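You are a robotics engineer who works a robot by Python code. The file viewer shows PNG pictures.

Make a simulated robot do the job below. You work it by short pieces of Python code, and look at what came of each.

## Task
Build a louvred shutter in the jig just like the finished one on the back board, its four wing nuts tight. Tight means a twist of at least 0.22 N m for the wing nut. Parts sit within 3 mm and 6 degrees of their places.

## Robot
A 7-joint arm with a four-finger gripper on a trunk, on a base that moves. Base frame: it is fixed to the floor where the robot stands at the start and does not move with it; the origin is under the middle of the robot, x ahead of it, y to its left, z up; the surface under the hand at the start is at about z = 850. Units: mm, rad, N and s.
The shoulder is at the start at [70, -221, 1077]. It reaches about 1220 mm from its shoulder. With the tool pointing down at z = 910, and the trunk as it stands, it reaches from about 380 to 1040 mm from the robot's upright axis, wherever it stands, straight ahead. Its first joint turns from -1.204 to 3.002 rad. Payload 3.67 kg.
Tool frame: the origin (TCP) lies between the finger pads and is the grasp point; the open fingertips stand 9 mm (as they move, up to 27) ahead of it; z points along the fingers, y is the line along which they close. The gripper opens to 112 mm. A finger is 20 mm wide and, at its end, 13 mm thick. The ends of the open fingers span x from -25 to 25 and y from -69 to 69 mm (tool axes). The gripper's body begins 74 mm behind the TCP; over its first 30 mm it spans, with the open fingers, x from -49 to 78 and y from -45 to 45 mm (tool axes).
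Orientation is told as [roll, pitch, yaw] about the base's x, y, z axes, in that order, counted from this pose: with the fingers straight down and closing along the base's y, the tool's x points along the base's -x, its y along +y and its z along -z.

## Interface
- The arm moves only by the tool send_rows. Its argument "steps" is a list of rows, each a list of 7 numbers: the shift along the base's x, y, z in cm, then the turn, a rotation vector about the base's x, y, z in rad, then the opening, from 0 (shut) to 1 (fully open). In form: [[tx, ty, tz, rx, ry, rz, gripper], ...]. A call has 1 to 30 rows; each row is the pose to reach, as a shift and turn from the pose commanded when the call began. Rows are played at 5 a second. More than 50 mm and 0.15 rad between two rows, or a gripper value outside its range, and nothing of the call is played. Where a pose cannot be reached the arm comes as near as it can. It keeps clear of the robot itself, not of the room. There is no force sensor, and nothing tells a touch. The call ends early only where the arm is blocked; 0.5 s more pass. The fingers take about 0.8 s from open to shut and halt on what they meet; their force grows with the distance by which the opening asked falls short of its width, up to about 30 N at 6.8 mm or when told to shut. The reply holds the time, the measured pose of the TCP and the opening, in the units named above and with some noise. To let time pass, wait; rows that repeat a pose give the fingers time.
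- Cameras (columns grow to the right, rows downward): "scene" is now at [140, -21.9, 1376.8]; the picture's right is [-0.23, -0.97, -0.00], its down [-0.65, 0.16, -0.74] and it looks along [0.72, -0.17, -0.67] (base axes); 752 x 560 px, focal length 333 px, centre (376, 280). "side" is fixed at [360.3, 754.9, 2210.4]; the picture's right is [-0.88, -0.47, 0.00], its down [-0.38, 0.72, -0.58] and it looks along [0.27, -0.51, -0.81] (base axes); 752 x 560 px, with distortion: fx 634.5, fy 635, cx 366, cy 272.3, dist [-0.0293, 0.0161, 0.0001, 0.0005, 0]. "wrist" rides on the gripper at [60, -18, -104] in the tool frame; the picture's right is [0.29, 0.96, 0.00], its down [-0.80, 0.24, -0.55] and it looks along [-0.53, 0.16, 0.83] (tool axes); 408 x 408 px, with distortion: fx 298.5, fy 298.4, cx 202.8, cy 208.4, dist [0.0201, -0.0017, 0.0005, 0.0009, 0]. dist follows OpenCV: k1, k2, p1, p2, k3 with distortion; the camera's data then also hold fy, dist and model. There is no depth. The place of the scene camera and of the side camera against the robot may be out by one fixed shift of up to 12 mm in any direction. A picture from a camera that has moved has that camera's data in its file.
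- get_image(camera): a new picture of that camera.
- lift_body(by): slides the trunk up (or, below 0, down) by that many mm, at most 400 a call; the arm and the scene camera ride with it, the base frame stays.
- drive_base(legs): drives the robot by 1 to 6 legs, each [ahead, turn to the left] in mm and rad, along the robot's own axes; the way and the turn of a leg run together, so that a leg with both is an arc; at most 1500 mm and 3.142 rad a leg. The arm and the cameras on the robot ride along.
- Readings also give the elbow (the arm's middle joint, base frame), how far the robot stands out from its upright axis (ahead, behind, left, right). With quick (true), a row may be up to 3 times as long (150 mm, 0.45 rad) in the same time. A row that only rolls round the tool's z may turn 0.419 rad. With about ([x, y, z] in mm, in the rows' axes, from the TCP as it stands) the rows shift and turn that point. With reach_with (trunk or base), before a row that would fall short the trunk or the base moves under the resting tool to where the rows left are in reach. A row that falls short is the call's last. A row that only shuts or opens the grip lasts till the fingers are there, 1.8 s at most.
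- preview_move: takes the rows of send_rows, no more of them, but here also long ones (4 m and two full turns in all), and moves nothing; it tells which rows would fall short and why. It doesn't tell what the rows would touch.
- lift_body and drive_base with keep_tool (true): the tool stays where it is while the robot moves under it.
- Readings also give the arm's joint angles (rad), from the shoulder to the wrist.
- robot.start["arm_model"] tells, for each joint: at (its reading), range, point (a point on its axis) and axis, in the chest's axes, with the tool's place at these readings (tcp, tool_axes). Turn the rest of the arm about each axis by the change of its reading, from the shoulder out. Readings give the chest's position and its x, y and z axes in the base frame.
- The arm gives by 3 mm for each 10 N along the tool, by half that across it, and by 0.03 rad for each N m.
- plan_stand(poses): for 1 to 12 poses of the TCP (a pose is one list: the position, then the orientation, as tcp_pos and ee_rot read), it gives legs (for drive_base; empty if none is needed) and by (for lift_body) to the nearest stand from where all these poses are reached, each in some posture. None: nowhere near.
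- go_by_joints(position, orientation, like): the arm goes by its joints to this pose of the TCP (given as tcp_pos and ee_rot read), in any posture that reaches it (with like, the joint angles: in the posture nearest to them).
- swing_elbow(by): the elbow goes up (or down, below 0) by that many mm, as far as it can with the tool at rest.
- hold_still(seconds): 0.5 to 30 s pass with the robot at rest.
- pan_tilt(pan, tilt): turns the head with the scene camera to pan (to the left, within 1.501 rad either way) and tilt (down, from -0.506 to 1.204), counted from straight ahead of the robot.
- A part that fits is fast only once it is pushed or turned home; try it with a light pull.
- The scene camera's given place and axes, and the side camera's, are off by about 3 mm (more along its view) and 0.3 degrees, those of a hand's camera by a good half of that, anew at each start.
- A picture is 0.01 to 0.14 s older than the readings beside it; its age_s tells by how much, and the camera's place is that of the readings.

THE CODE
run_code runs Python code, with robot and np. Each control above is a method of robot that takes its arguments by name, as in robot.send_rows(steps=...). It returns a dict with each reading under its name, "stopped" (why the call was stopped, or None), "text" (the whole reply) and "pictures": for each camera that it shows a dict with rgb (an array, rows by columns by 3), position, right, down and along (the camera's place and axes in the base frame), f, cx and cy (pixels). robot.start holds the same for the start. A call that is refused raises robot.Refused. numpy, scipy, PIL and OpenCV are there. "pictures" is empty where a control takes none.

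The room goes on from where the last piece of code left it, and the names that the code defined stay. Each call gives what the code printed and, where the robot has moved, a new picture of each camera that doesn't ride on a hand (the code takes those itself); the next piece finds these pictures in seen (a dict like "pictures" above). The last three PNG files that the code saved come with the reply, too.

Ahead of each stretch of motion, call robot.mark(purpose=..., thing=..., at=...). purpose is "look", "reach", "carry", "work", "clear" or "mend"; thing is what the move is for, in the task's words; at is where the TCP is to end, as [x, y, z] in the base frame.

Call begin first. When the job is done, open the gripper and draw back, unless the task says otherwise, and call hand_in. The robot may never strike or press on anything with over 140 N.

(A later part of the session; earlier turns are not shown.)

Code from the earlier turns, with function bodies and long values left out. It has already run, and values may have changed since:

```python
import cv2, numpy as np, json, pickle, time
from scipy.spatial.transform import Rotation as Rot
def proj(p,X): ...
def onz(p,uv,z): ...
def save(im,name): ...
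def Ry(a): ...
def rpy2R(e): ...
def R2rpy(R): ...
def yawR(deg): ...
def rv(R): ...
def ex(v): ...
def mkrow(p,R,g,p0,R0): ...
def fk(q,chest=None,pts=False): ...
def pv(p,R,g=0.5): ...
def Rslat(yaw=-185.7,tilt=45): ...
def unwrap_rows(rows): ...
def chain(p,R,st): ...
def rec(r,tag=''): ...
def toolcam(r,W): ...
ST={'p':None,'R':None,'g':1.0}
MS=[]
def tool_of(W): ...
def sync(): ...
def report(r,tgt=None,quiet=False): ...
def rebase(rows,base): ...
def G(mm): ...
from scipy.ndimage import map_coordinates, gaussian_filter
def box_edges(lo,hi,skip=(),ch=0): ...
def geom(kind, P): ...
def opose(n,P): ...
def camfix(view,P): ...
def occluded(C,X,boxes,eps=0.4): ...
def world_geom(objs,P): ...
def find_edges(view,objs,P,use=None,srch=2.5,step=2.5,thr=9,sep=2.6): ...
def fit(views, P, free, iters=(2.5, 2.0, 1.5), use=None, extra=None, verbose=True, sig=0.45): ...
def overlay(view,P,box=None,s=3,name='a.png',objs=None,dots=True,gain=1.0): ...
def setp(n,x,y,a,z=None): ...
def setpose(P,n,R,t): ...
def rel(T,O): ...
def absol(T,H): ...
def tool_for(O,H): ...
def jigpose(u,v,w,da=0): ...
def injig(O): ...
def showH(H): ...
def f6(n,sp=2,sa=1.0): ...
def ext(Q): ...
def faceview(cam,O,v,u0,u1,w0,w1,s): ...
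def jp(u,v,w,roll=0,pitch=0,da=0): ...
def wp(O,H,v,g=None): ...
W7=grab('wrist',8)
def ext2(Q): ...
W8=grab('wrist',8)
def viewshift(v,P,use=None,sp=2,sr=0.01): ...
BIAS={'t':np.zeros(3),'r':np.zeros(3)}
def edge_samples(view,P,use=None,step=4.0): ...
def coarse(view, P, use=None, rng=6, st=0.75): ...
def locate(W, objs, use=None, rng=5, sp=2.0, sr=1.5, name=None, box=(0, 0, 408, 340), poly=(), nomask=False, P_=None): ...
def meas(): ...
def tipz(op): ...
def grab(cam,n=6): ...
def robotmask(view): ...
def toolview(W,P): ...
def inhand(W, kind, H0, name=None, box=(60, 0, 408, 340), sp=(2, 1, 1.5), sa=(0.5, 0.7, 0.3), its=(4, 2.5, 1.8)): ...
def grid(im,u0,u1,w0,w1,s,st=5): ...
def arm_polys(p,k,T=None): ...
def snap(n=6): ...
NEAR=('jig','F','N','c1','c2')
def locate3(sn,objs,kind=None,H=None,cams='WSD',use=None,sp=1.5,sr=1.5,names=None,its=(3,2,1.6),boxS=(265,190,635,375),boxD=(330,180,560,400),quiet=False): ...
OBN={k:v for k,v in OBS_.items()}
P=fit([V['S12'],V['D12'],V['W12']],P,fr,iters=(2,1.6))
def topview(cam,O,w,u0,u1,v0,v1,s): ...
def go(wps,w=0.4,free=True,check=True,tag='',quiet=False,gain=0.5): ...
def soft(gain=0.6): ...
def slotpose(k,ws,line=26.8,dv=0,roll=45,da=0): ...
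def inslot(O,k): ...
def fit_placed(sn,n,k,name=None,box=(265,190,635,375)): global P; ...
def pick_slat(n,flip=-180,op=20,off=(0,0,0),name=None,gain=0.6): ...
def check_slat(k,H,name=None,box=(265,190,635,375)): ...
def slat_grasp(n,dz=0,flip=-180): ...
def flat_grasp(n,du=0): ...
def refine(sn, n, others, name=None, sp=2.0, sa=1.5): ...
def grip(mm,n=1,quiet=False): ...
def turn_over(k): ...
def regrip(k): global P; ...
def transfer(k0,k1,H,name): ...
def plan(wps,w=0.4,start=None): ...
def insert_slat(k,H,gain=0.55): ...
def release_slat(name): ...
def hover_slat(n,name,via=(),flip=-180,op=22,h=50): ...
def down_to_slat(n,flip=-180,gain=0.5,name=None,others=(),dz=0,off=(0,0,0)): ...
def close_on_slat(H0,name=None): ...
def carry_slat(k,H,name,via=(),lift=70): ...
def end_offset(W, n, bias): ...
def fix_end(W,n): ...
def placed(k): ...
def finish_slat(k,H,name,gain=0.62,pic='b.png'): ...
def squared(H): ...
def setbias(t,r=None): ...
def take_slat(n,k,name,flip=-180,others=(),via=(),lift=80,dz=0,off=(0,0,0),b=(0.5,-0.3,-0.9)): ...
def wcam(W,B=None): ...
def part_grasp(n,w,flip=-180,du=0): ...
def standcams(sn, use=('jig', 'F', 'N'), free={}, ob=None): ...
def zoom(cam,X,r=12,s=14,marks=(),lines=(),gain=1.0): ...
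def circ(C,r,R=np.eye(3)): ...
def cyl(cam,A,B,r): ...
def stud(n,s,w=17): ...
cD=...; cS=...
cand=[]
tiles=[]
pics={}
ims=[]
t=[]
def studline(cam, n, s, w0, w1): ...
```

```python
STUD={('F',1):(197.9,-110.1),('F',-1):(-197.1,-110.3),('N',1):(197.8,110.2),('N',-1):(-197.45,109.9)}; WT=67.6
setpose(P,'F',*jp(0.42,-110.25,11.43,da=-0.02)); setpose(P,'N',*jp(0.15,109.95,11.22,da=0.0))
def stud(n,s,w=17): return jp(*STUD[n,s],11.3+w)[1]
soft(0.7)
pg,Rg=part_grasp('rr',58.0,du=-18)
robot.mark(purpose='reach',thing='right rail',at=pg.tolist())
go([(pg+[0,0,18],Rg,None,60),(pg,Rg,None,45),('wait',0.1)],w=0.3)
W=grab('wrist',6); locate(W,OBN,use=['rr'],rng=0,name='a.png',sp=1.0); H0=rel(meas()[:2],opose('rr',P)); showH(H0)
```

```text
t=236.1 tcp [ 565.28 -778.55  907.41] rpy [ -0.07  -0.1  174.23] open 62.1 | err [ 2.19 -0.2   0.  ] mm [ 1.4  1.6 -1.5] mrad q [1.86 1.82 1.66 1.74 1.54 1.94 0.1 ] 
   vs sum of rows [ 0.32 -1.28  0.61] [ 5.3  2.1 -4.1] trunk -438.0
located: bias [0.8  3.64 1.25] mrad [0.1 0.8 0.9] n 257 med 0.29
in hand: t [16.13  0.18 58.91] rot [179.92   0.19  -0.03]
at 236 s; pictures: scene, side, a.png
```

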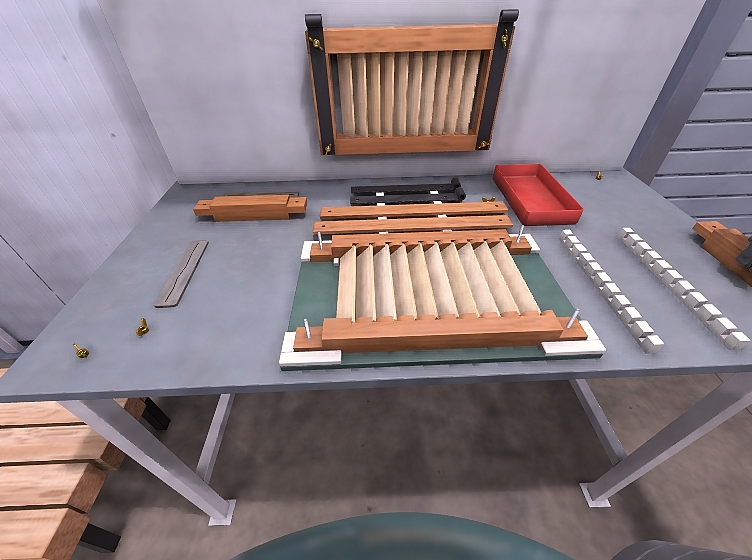

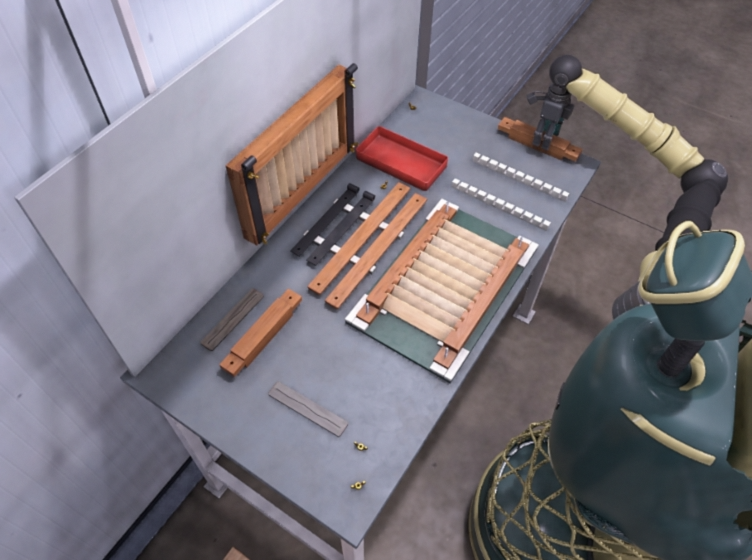

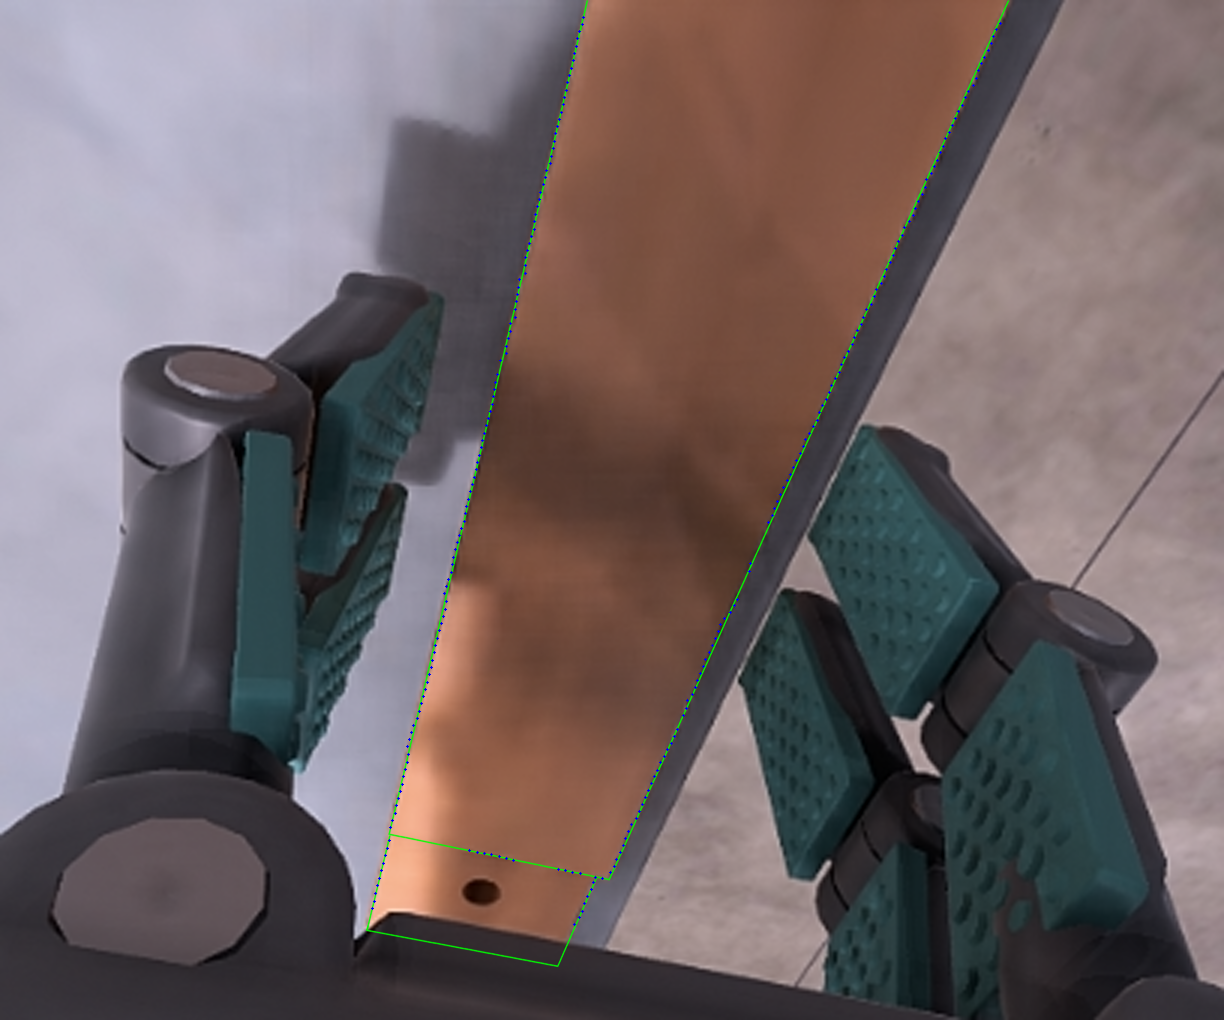

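```python
src='''
def blob(W,uv0,r=7,ch=0):
    # middle of a dark hole near uv0
    im=W['rgb'][...,ch].astype(float); x0,y0=int(round(uv0[0])),int(round(uv0[1])); yy,xx=np.mgrid[y0-r:y0+r+1,x0-r:x0+r+1]; a=im[yy,xx]
    a=gaussian_filter(a,0.5); k=np.unravel_index(a.argmin(),a.shape); lo=a.min(); hi=np.percentile(a,70)
    from scipy.ndimage import label,binary_dilation
    lb,_=label(a<(lo+hi)/2); m=binary_dilation(lb==lb[k],iterations=1); w=np.clip((hi*0.85+lo*0.15-a)/((hi-lo)*0.7),0,1)*m
    return np.array([(w*xx).sum(),(w*yy).sum()])/w.sum(),w.sum()
def hole_in_hand(W,H,X,r=7):
    q=toolview(W,P); Y=H[1]+H[0]@np.array(X,float); uv,ar=blob(W,np.ravel(proj(q,Y[None])),r)
    Z=np.ravel(onz(q,uv,Y[2])); d=H[0].T@(Z-Y); print('hole seen off the model by',np.round(d,2),'area %.0f'%ar); return d
'''
open('lib24.py','w').write(src); exec(src)
r=grip(0); W=grab('wrist',8)
H=inhand(W,'rail',(np.diag([1.,-1,-1]),np.array([H0[1][0],0,H0[1][2]])),'a.png',sp=(1,0.4,1.0),sa=(0.4,0.4,0.3))
hole_in_hand(W,H,[-110,0,P['rT1']]);
```

```text
t=237.1 tcp [ 565.09 -778.69  908.75] rpy [ -0.08  -0.17 174.23] open 43.4 q [1.86 1.82 1.66 1.73 1.54 1.94 0.1 ] 
n 172 in hand: t [16.    0.23 59.07] rot [-179.98    0.5    -0.12]
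hole seen off the model by [ 0.13  0.39 -0.  ] area 75
at 237 s; pictures: scene, side, a.png
```

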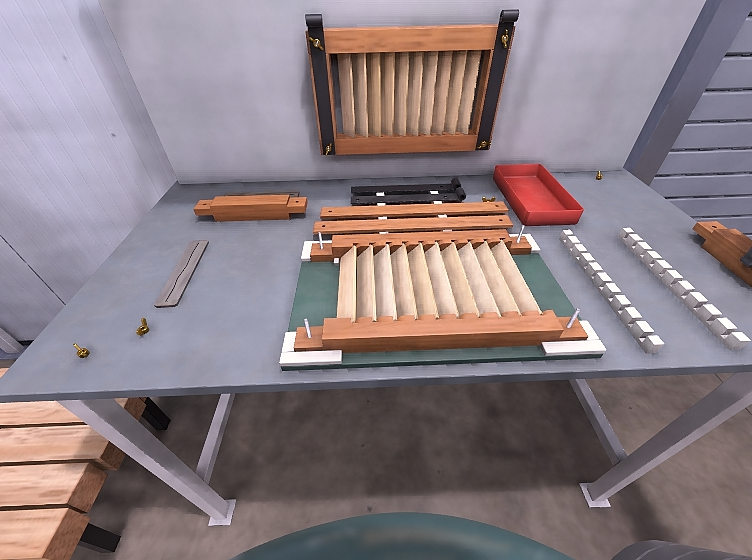

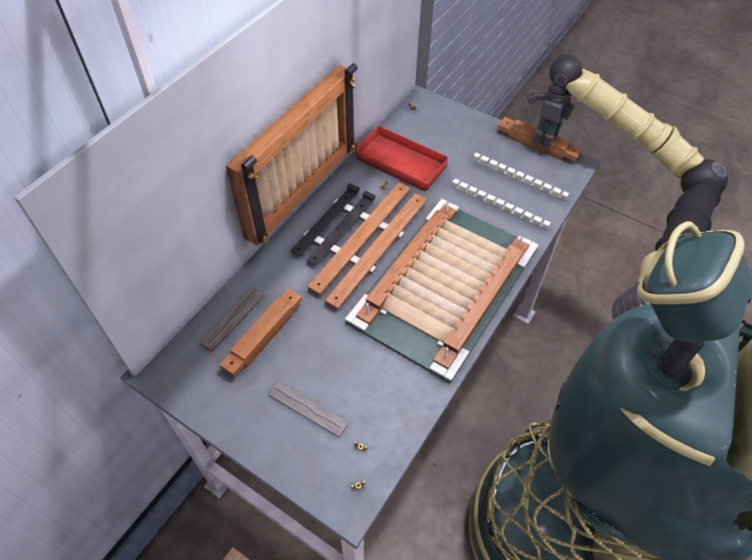

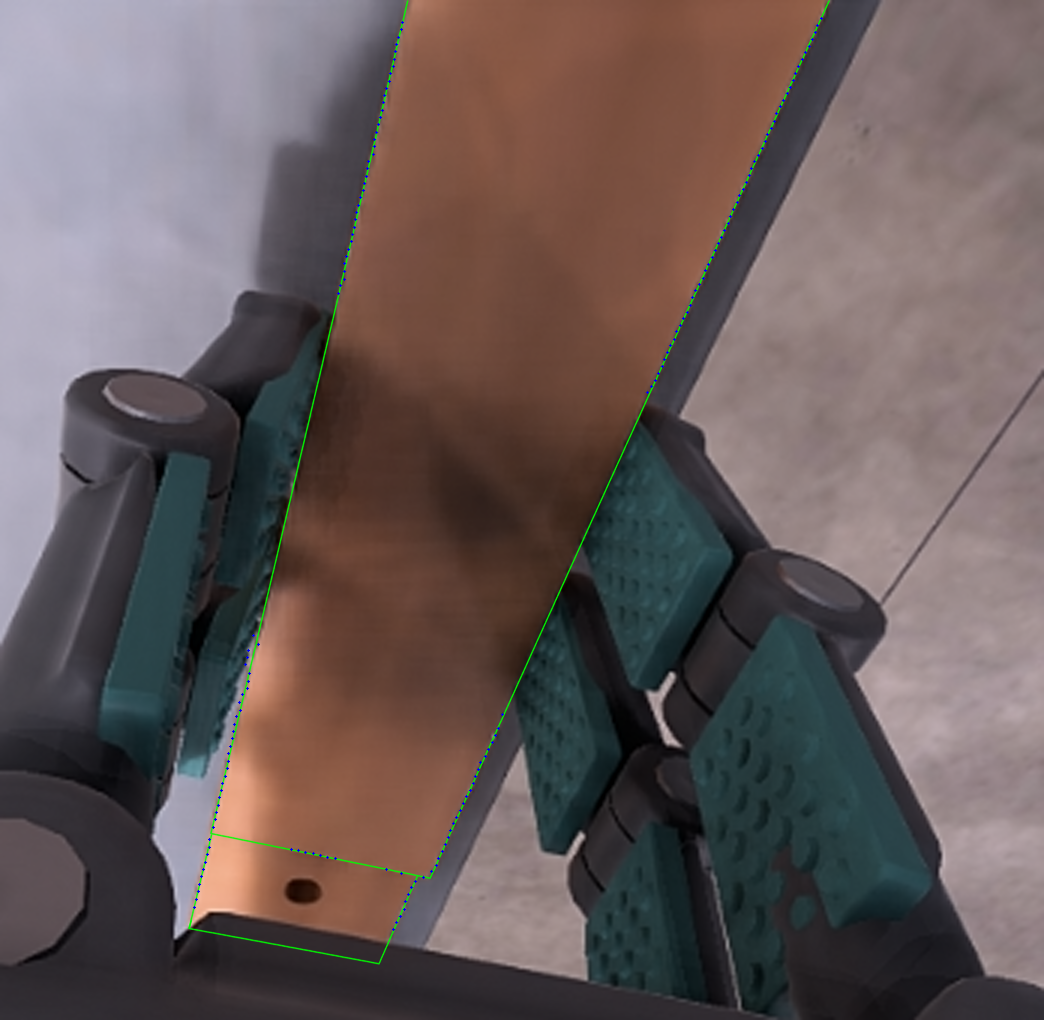

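```python
src='''
def overstuds(O,holes,keys,wh):
    # where the part's holes stand against their studs: (u,v,height over the tip)
    Rj,tj=opose('jig',P); out=[]
    for X,k in zip(holes,keys):
        t=Rj.T@(O[1]+O[0]@np.array([X,0,wh])-tj); out.append([t[0]-STUD[k][0],t[1]-STUD[k][1],t[2]-WT])
    out=np.array(out); print('holes - studs',{k:np.round(o,1).tolist() for k,o in zip(keys,out)},'roll %.2f'%injig(O)[1][0]); return out
def onstuds(keys,w,du=0,dv=0,roll=0,pitch=0,da=0):
    a,b=np.array(STUD[keys[0]]),np.array(STUD[keys[1]]); m=(a+b)/2; d=a-b
    return jp(m[0]+du,m[1]+dv,w,roll,pitch,np.degrees(np.arctan2(d[1],d[0]))+da)
'''
open('lib25.py','w').write(src); exec(src)
H=(Rot.from_euler('xyz',[180,0.3,-0.03],degrees=True).as_matrix(),np.array([16.1,0.1,59.05]))
OBN.pop('rr'); soft(0.5); setbias((-0.3,1.2,-0.3)); KR=[('F',-1),('N',-1)]
robot.mark(purpose='carry',thing='right rail',at=tool_for(onstuds(KR,11),H)[0].tolist())
go([(ST['p']+[0,0,25],None,None,70),(ST['p']+[0,15,75],None,None,120),wp(onstuds(KR,84,du=-10),H,170),wp(onstuds(KR,68),H,80),wp(onstuds(KR,55),H,45),('wait',0.2)])
sn=snap(); H2=inhand(sn['W'],'rail',H,None,sp=(0.7,0.3,0.7),sa=(0.3,0.4,0.2)); hole_in_hand(sn['W'],H2,[-110,0,P['rT1']])
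Q=locate3(sn,OBN,'rail',H,use=NEAR+('p0','p1','p2'),names=('a.png','b.png',None),boxS=(400,150,720,370)); overstuds(opose('h',Q),(110,-110),KR,17.5);
```

```text
t=242.3 tcp [ 586.34 -363.78  964.42] rpy [ -0.11  -0.15 174.2 ] open 43.4 | err [-0.3  -0.21  0.88] mm [ 1.6 -2.9 -1.3] mrad q [1.69 1.45 1.91 2.24 1.88 1.92 1.05] 
   vs sum of rows [-1.04 -1.56  1.19] [ 6.2 -1.7 -4.8] trunk -438.0
n 168 in hand: t [15.63  0.37 59.7 ] rot [-179.77    0.27    0.  ]
hole seen off the model by [ 0.14  0.18 -0.  ] area 81
located: bias [ 2.51 -0.31 -0.06] mrad [-2.3  1.5  3.9] n [438, 1235, 715] sd [0.2  0.24 0.16 1.29 0.91 0.74]
holes - studs {('F', -1): [-1.2, -2.6, 6.2], ('N', -1): [-1.7, -2.8, 5.9]} roll -0.03
at 242 s; pictures: scene, side, a.png, b.png
```

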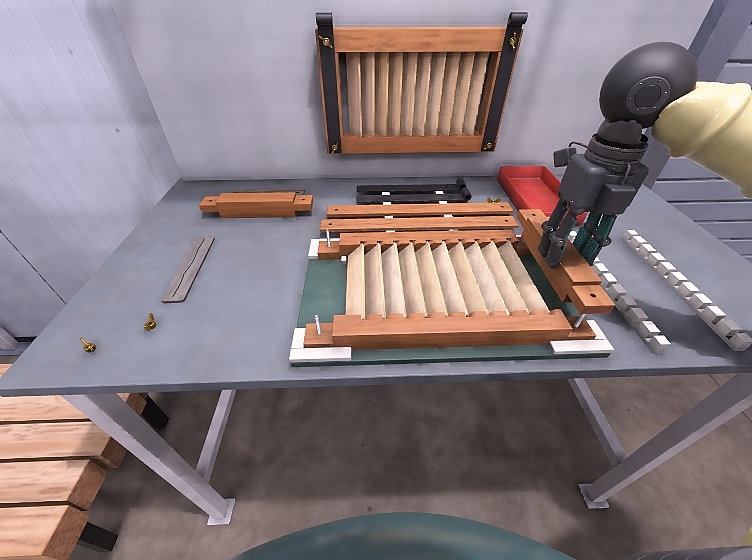

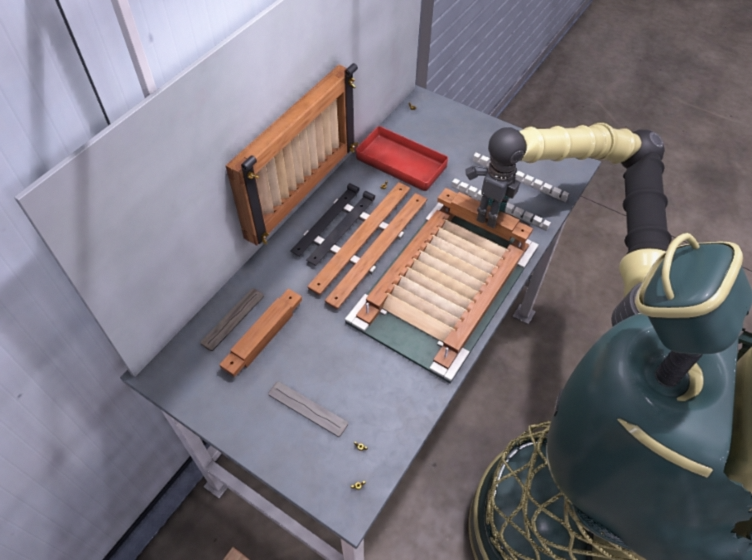

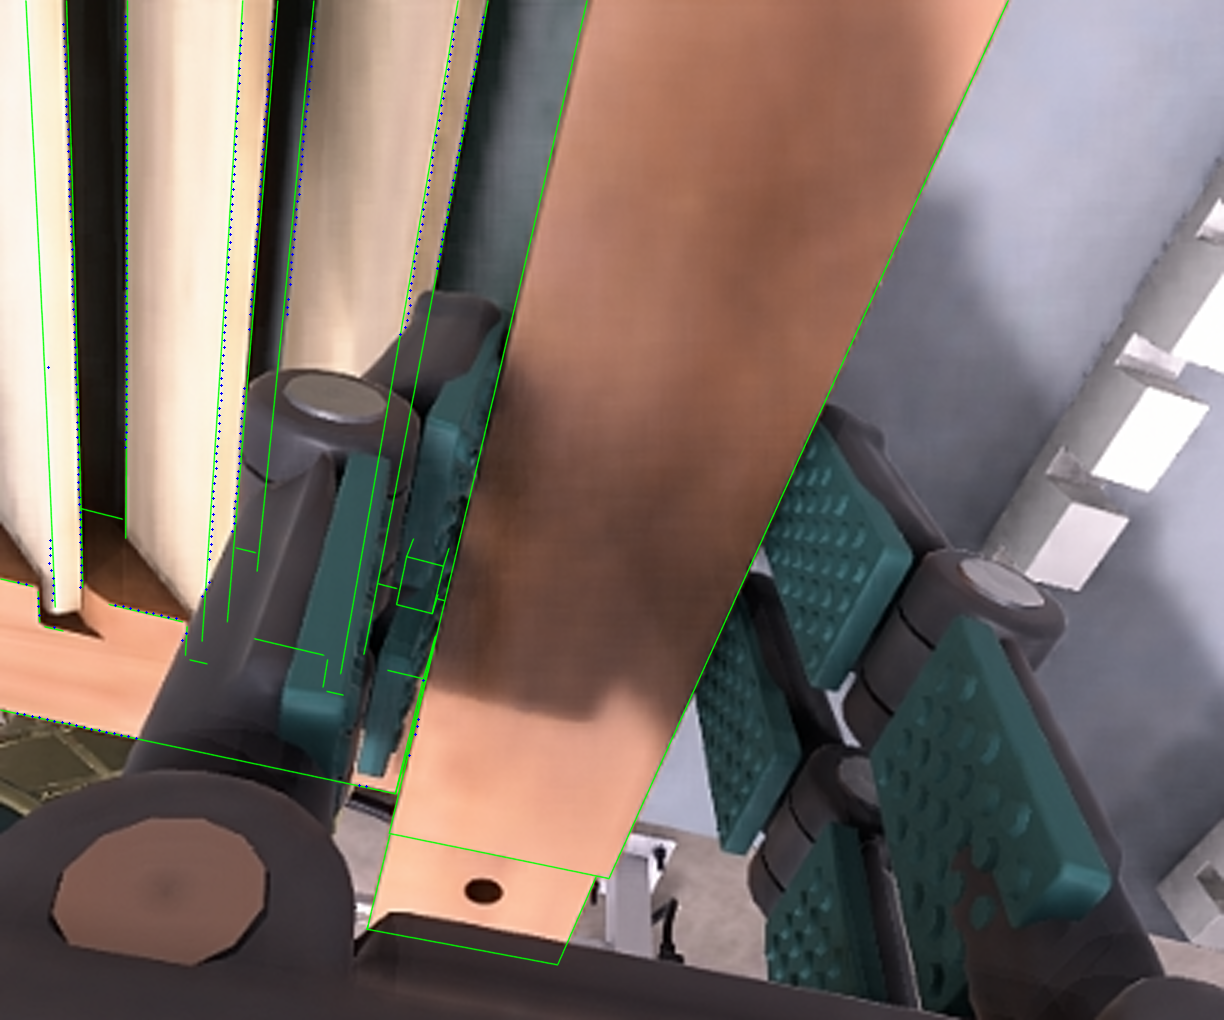

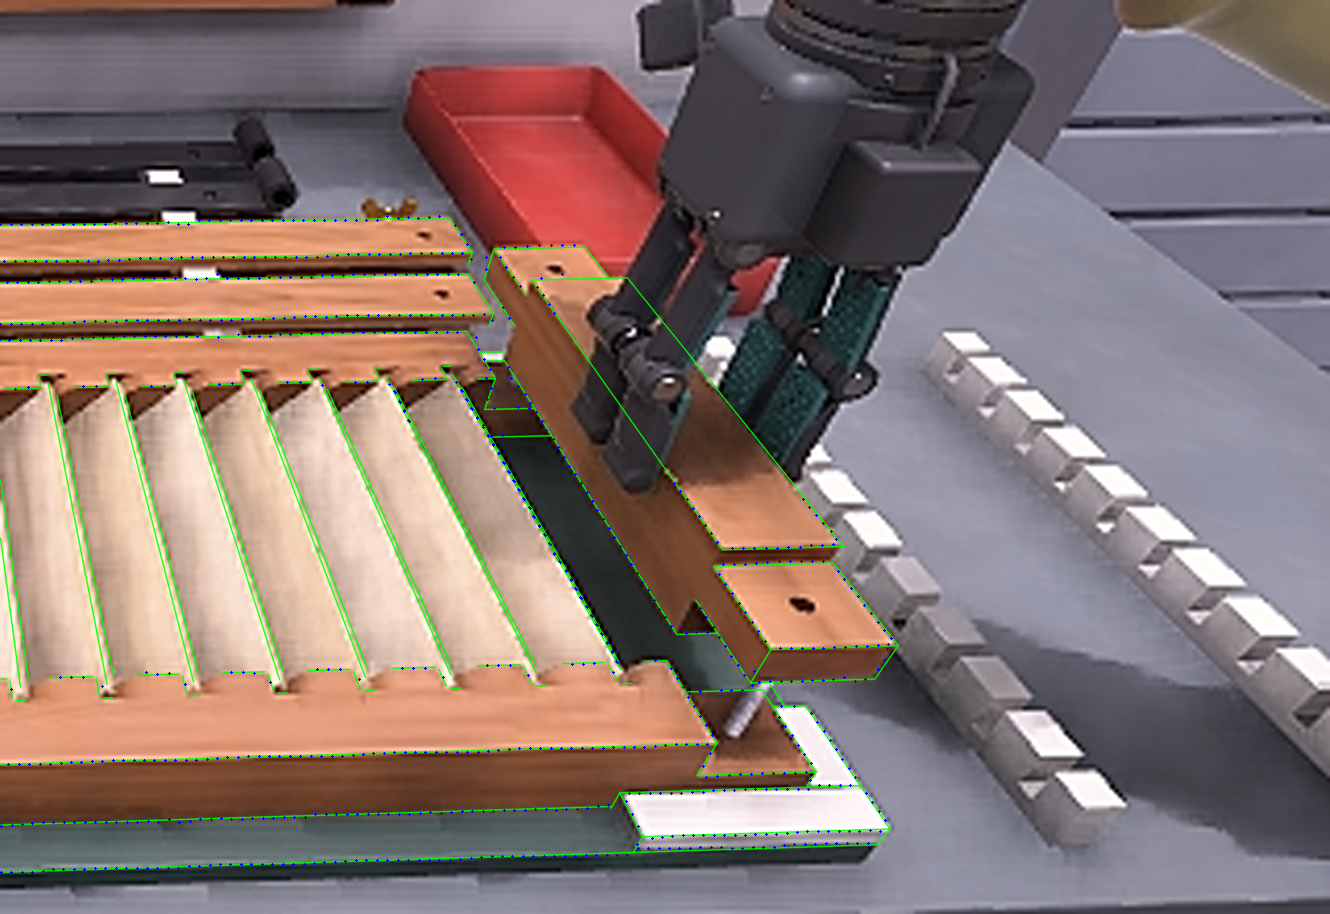

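```python
H=(H2[0]@np.eye(3),H2[1]+[0.1,-0.1,0]); 
for cams in('WSD','SD','S','W'):
    Q=locate3(sn,OBN,'rail',H,cams=cams,use=NEAR,quiet=True); print(cams,np.round(BIAS['t'],1),np.round(BIAS['r']*1e3,1),end=' '); overstuds(opose('h',Q),(110,-110),KR,17.5)
Q=locate3(sn,OBN,'rail',H,use=NEAR); O=opose('h',Q); overstuds(O,(110,-110),KR,17.5)
ob=dict(OBN); cS,cD,_=standcams(sn)
save(np.vstack([np.hstack([zoom(c_,O[1]+O[0]@[x,0,20],r=24,s=11,lines=[circ(O[1]+O[0]@[x,0,P['rT1']],4.05)]+cyl(c_,stud(*k),stud(*k,56.3),3)) for x,k in zip((110,-110),KR)]) for c_ in(cS,cD)]),'b.png')
```

```text
WSD [3.2 0.9 1.1] [0.2 0.1 2.1] holes - studs {('F', -1): [-0.3, -2.9, 6.8], ('N', -1): [-0.4, -3.1, 6.3]} roll 0.34
SD [3.4 0.6 0.9] [0.  0.2 2.5] holes - studs {('F', -1): [-0.5, -3.1, 6.6], ('N', -1): [-0.7, -3.3, 6.1]} roll 0.34
S [3.  0.8 1.2] [0.1 0.3 1.5] holes - studs {('F', -1): [-0.5, -2.7, 6.9], ('N', -1): [-0.5, -2.9, 6.5]} roll 0.34
W [2.4 1.7 0.4] [ 0.  -0.3 -0.1] holes - studs {('F', -1): [0.2, -2.1, 6.1], ('N', -1): [0.6, -2.3, 5.6]} roll 0.34
located: bias [3.25 0.97 1.16] mrad [-0.1  0.1  2.1] n [39, 1163, 555] sd [0.2  0.29 0.17 1.35 1.   1.04]
holes - studs {('F', -1): [-0.2, -2.9, 6.9], ('N', -1): [-0.3, -3.1, 6.4]} roll 0.33
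at 242 s; pictures: b.png
```

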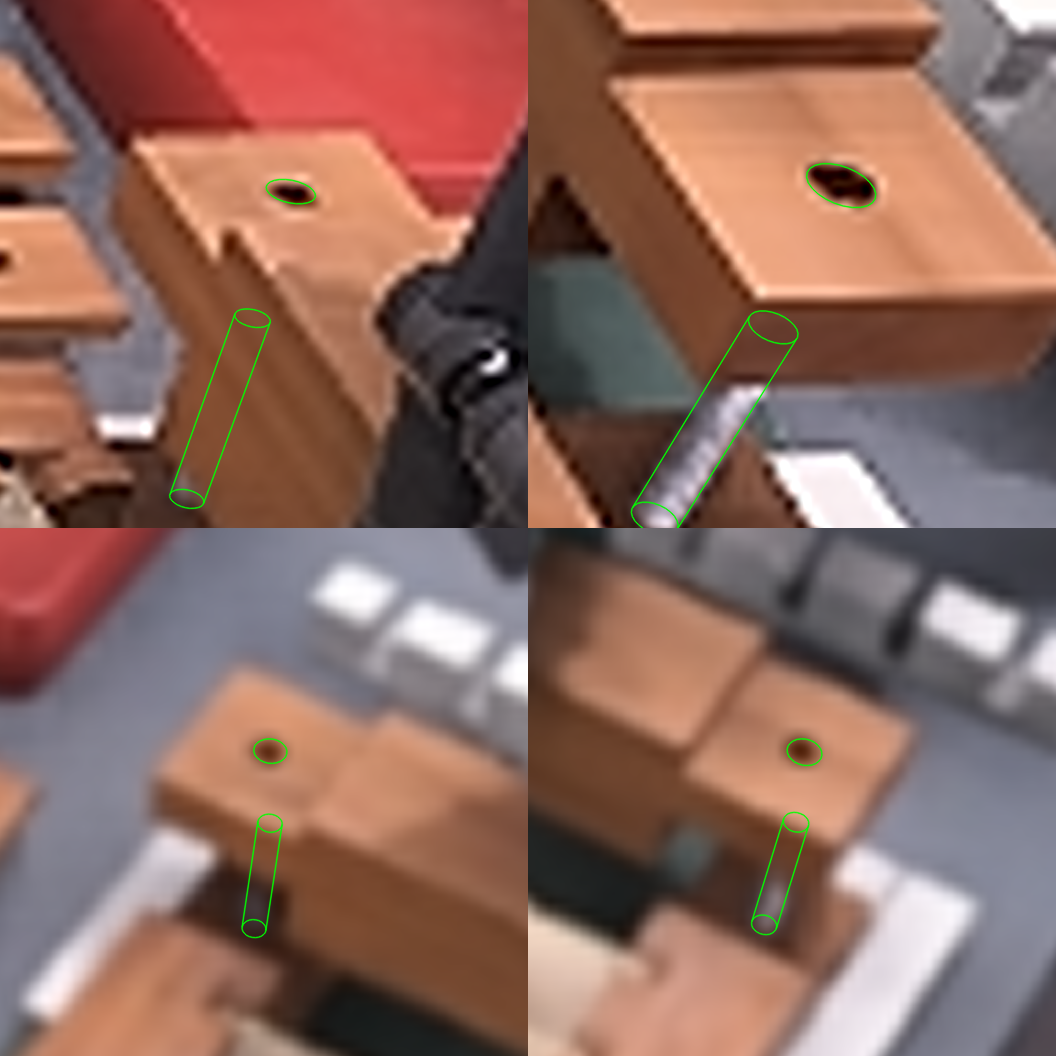

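```python
src='''
def see_held(kind,H,holes,keys,wh,pic='b.png',box=(400,150,720,370),use=NEAR,inh=True,wpic=None):
    sn=snap()
    if inh: inhand(sn['W'],kind,H,None,sp=(0.7,0.3,0.7),sa=(0.3,0.4,0.2))
    Q=locate3(sn,OBN,kind,H,use=use,names=(wpic,pic,None),boxS=box); o=overstuds(opose('h',Q),holes,keys,wh); return sn,o
'''
open('lib26.py','w').write(src); exec(src)
soft(0.9)
go([wp(onstuds(KR,54),H,12),wp(onstuds(KR,44),H,20),('wait',0.1)],w=0.2)
sn,o=see_held('rail',H,(110,-110),KR,17.5)
```

```text
t=243.7 tcp [ 588.39 -362.29  952.84] rpy [  0.37  -0.44 174.32] open 43.4 | err [ 1.36  0.92 -0.34] mm [-2.1  3.2  0.3] mrad q [1.68 1.45 1.89 2.26 1.87 1.9  1.06] 
   vs sum of rows [-0.   -0.6   0.61] [ 3.9  1.8 -4.6] trunk -438.0
n 167 in hand: t [15.38  0.36 59.88] rot [-179.72    0.28    0.  ]
located: bias [2.6  1.07 1.39] mrad [-0.2  0.1  1.6] n [28, 1151, 547] sd [0.19 0.28 0.17 1.34 1.   1.  ]
holes - studs {('F', -1): [1.0, -0.4, -6.6], ('N', -1): [1.0, -0.6, -5.9]} roll -0.14
at 244 s; pictures: scene, side, b.png
```

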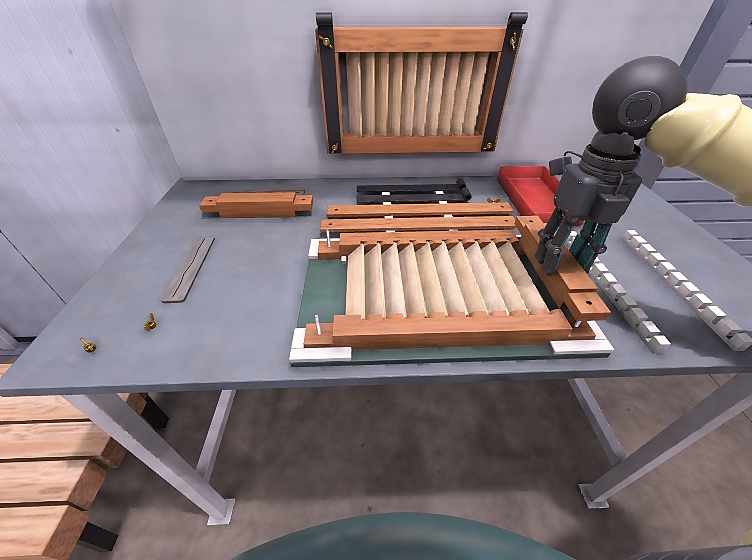

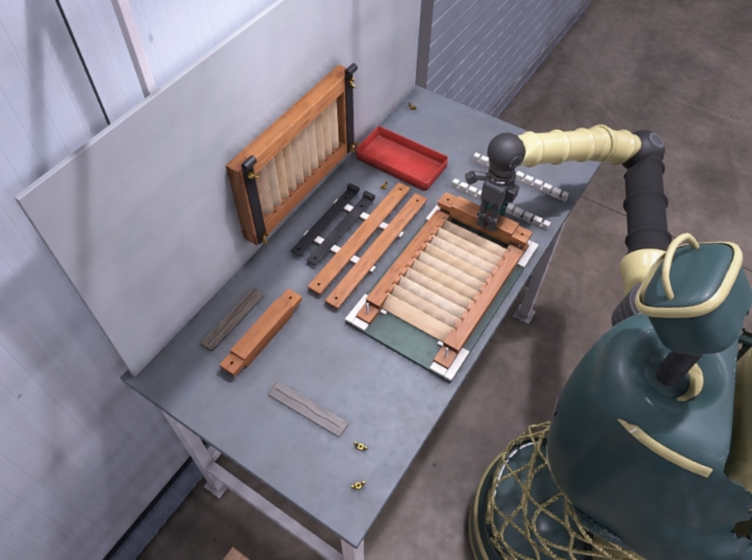

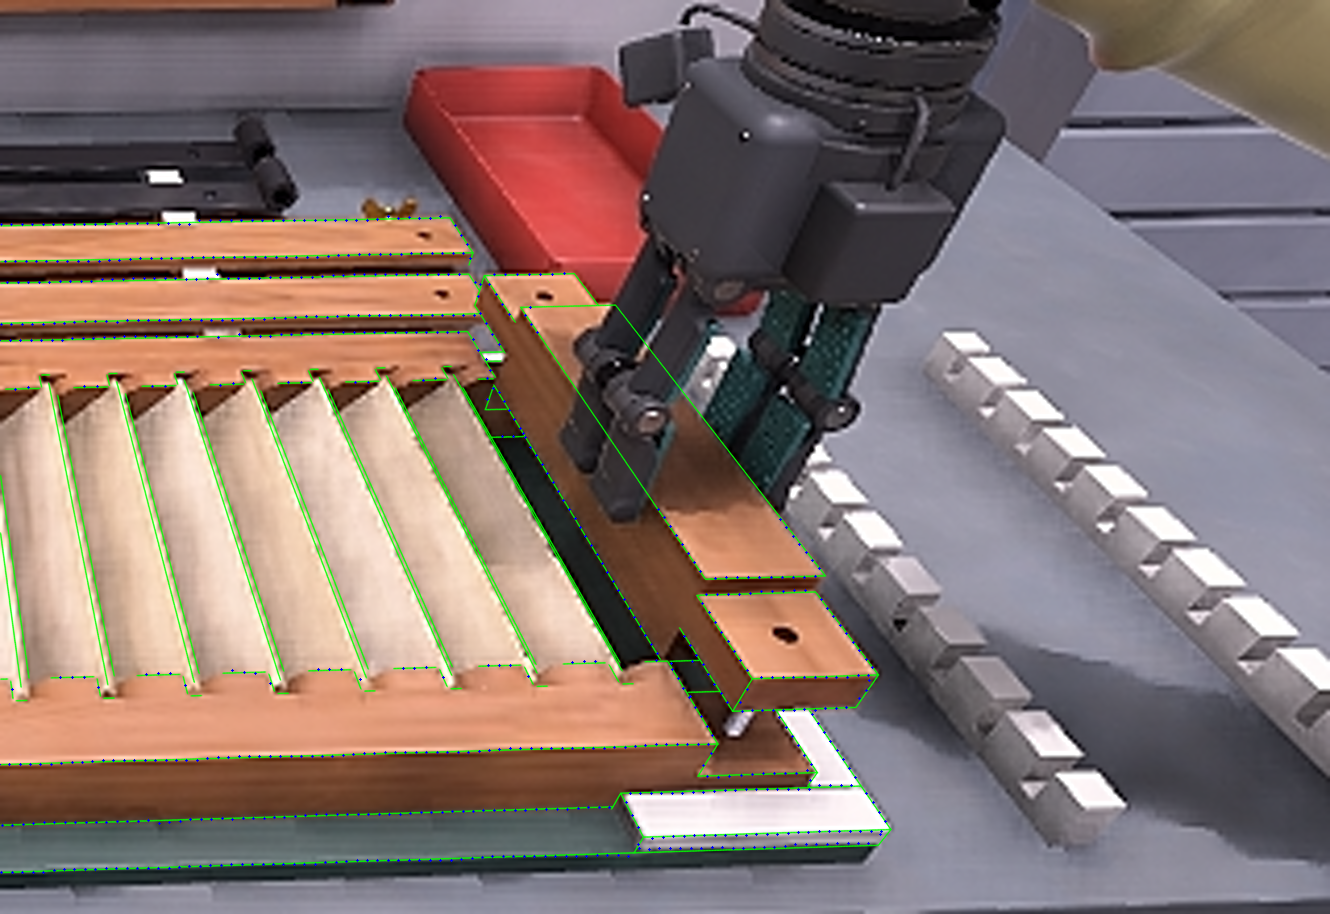

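```python
soft(0.8)
go([wp(onstuds(KR,36,du=-0.5),H,25),wp(onstuds(KR,22,du=-0.5),H,30),wp(onstuds(KR,11.2,du=-0.3),H,25),('wait',0.1)],w=0.2)
sn,o=see_held('rail',H,(110,-110),KR,17.5,wpic='a.png'); print('rail underside at',o[:,2]+WT-17.5)
```

```text
t=245.5 tcp [ 586.09 -364.43  921.13] rpy [  0.37  -0.03 174.35] open 43.4 | err [-0.9  -0.92  0.74] mm [-2.8 -4.   0.9] mrad q [1.66 1.48 1.85 2.29 1.82 1.85 1.04] 
   vs sum of rows [-1.05 -1.72  1.38] [ 1.5 -2.8 -3.6] trunk -438.0
n 162 in hand: t [15.83  0.31 59.81] rot [-179.73   -0.03    0.05]
located: bias [2.73 2.46 1.57] mrad [-0.5  1.6  0.1] n [138, 1073, 519] sd [0.2  0.23 0.16 1.11 1.   0.7 ]
holes - studs {('F', -1): [-0.1, 0.8, -37.6], ('N', -1): [0.0, 0.6, -38.2]} roll -0.17
rail underside at [12.48 11.86]
at 245 s; pictures: scene, side, a.png, b.png
```

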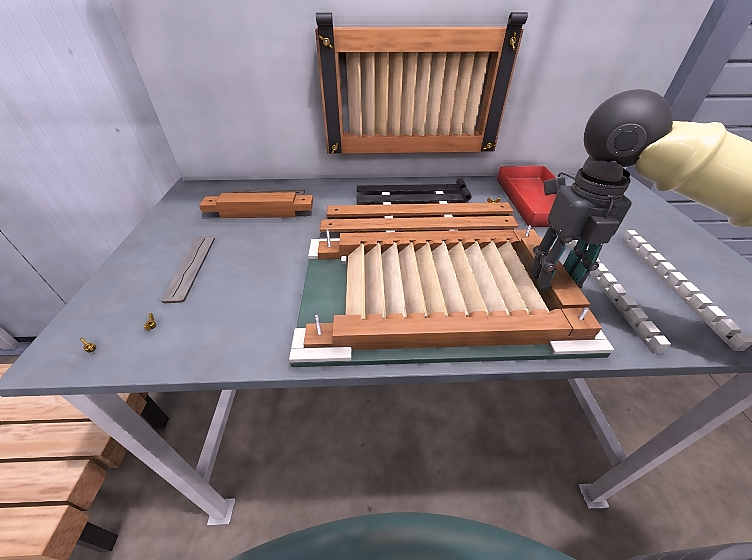

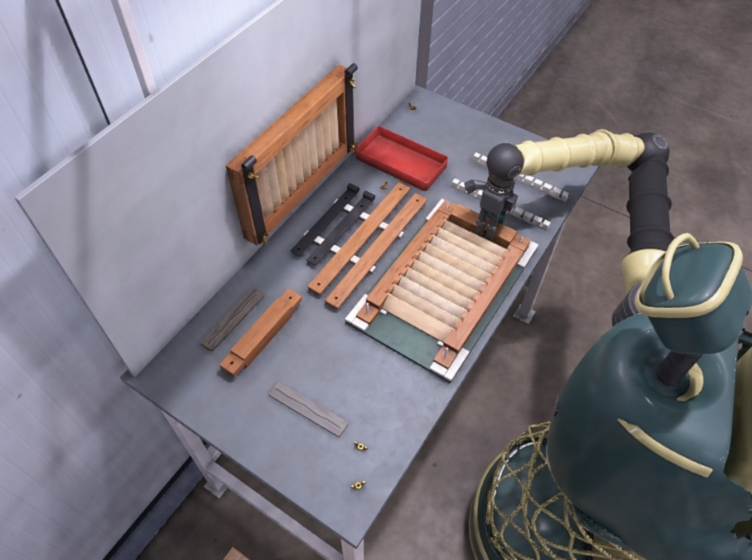

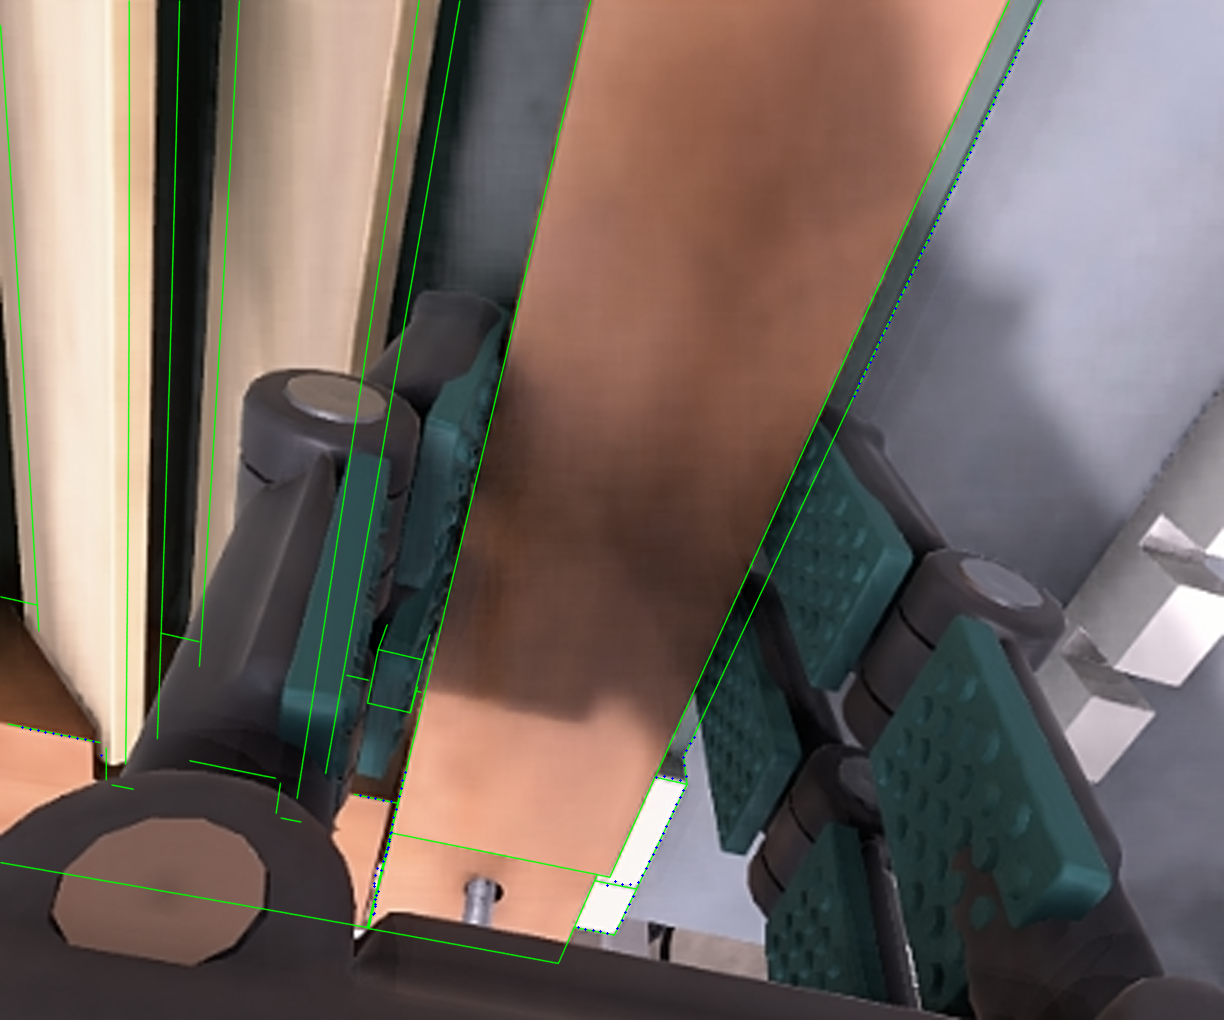

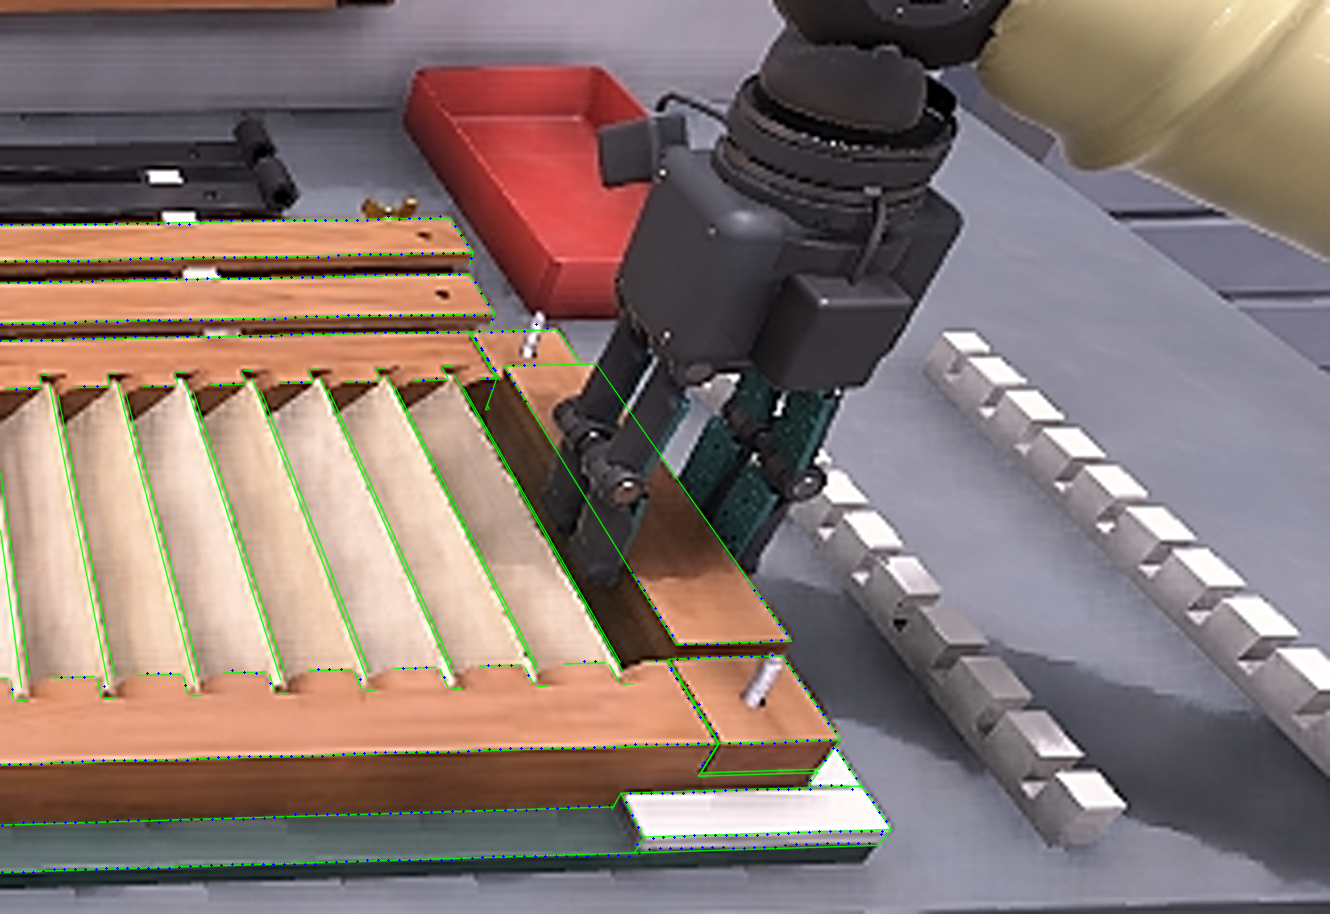

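```python
up=ST['p']+[0,0,45]
robot.mark(purpose='clear',thing='right rail',at=up.tolist())
grip(49,quiet=True); go([(up,None,None,110)],w=0.3,quiet=True)
setpose(P,'RR',*onstuds(KR,11.5)); OBN['RR']='rail'
setbias((0.0,-0.7,-0.3))
pg,Rg=part_grasp('rl',55,du=-18)
robot.mark(purpose='reach',thing='left rail',at=pg.tolist())
go([(np.array([740,-110,990.]),yawR(-145),G(62),230),(pg+[-10,-10,72],Rg,None,220),(pg+[0,0,40],Rg,None,90),('wait',0.1)])
sn=snap(); locate(sn['W'],OBN,use=['rl'],rng=3); refine(sn,'rl',[],'a.png',sp=0.5,sa=0.3)
cS,cD,Q=standcams(sn,use=('jig','F','N','RR'),free=f6('RR',1,0.3)); print(injig(opose('RR',Q)))
```

```text
t=251.3 tcp [950.55 164.58 944.74] rpy [ -0.16   0.3  -96.1 ] open 61.7 | err [-0.02  1.56  0.34] mm [5.4 2.3 4.5] mrad q [ 1.77  0.18  1.6   1.07  1.72  1.71 -0.46] 
   vs sum of rows [-0.3  -0.63  0.79] [4.2 6.5 1.6] trunk -438.0
located: bias [-0.66  0.15  0.33] mrad [ 0.4 -0.2  0.5] n 230 med 0.15
rl moved by [np.float64(-0.0), np.float64(0.14), np.float64(-0.03)] bias [-0.67  0.37  0.39] [ 0.2 -0.1  0.1]
(array([-197.27,   -0.2 ,   11.5 ]), array([  0.  ,   0.  , -89.91]))
at 251 s; pictures: scene, side, a.png
```

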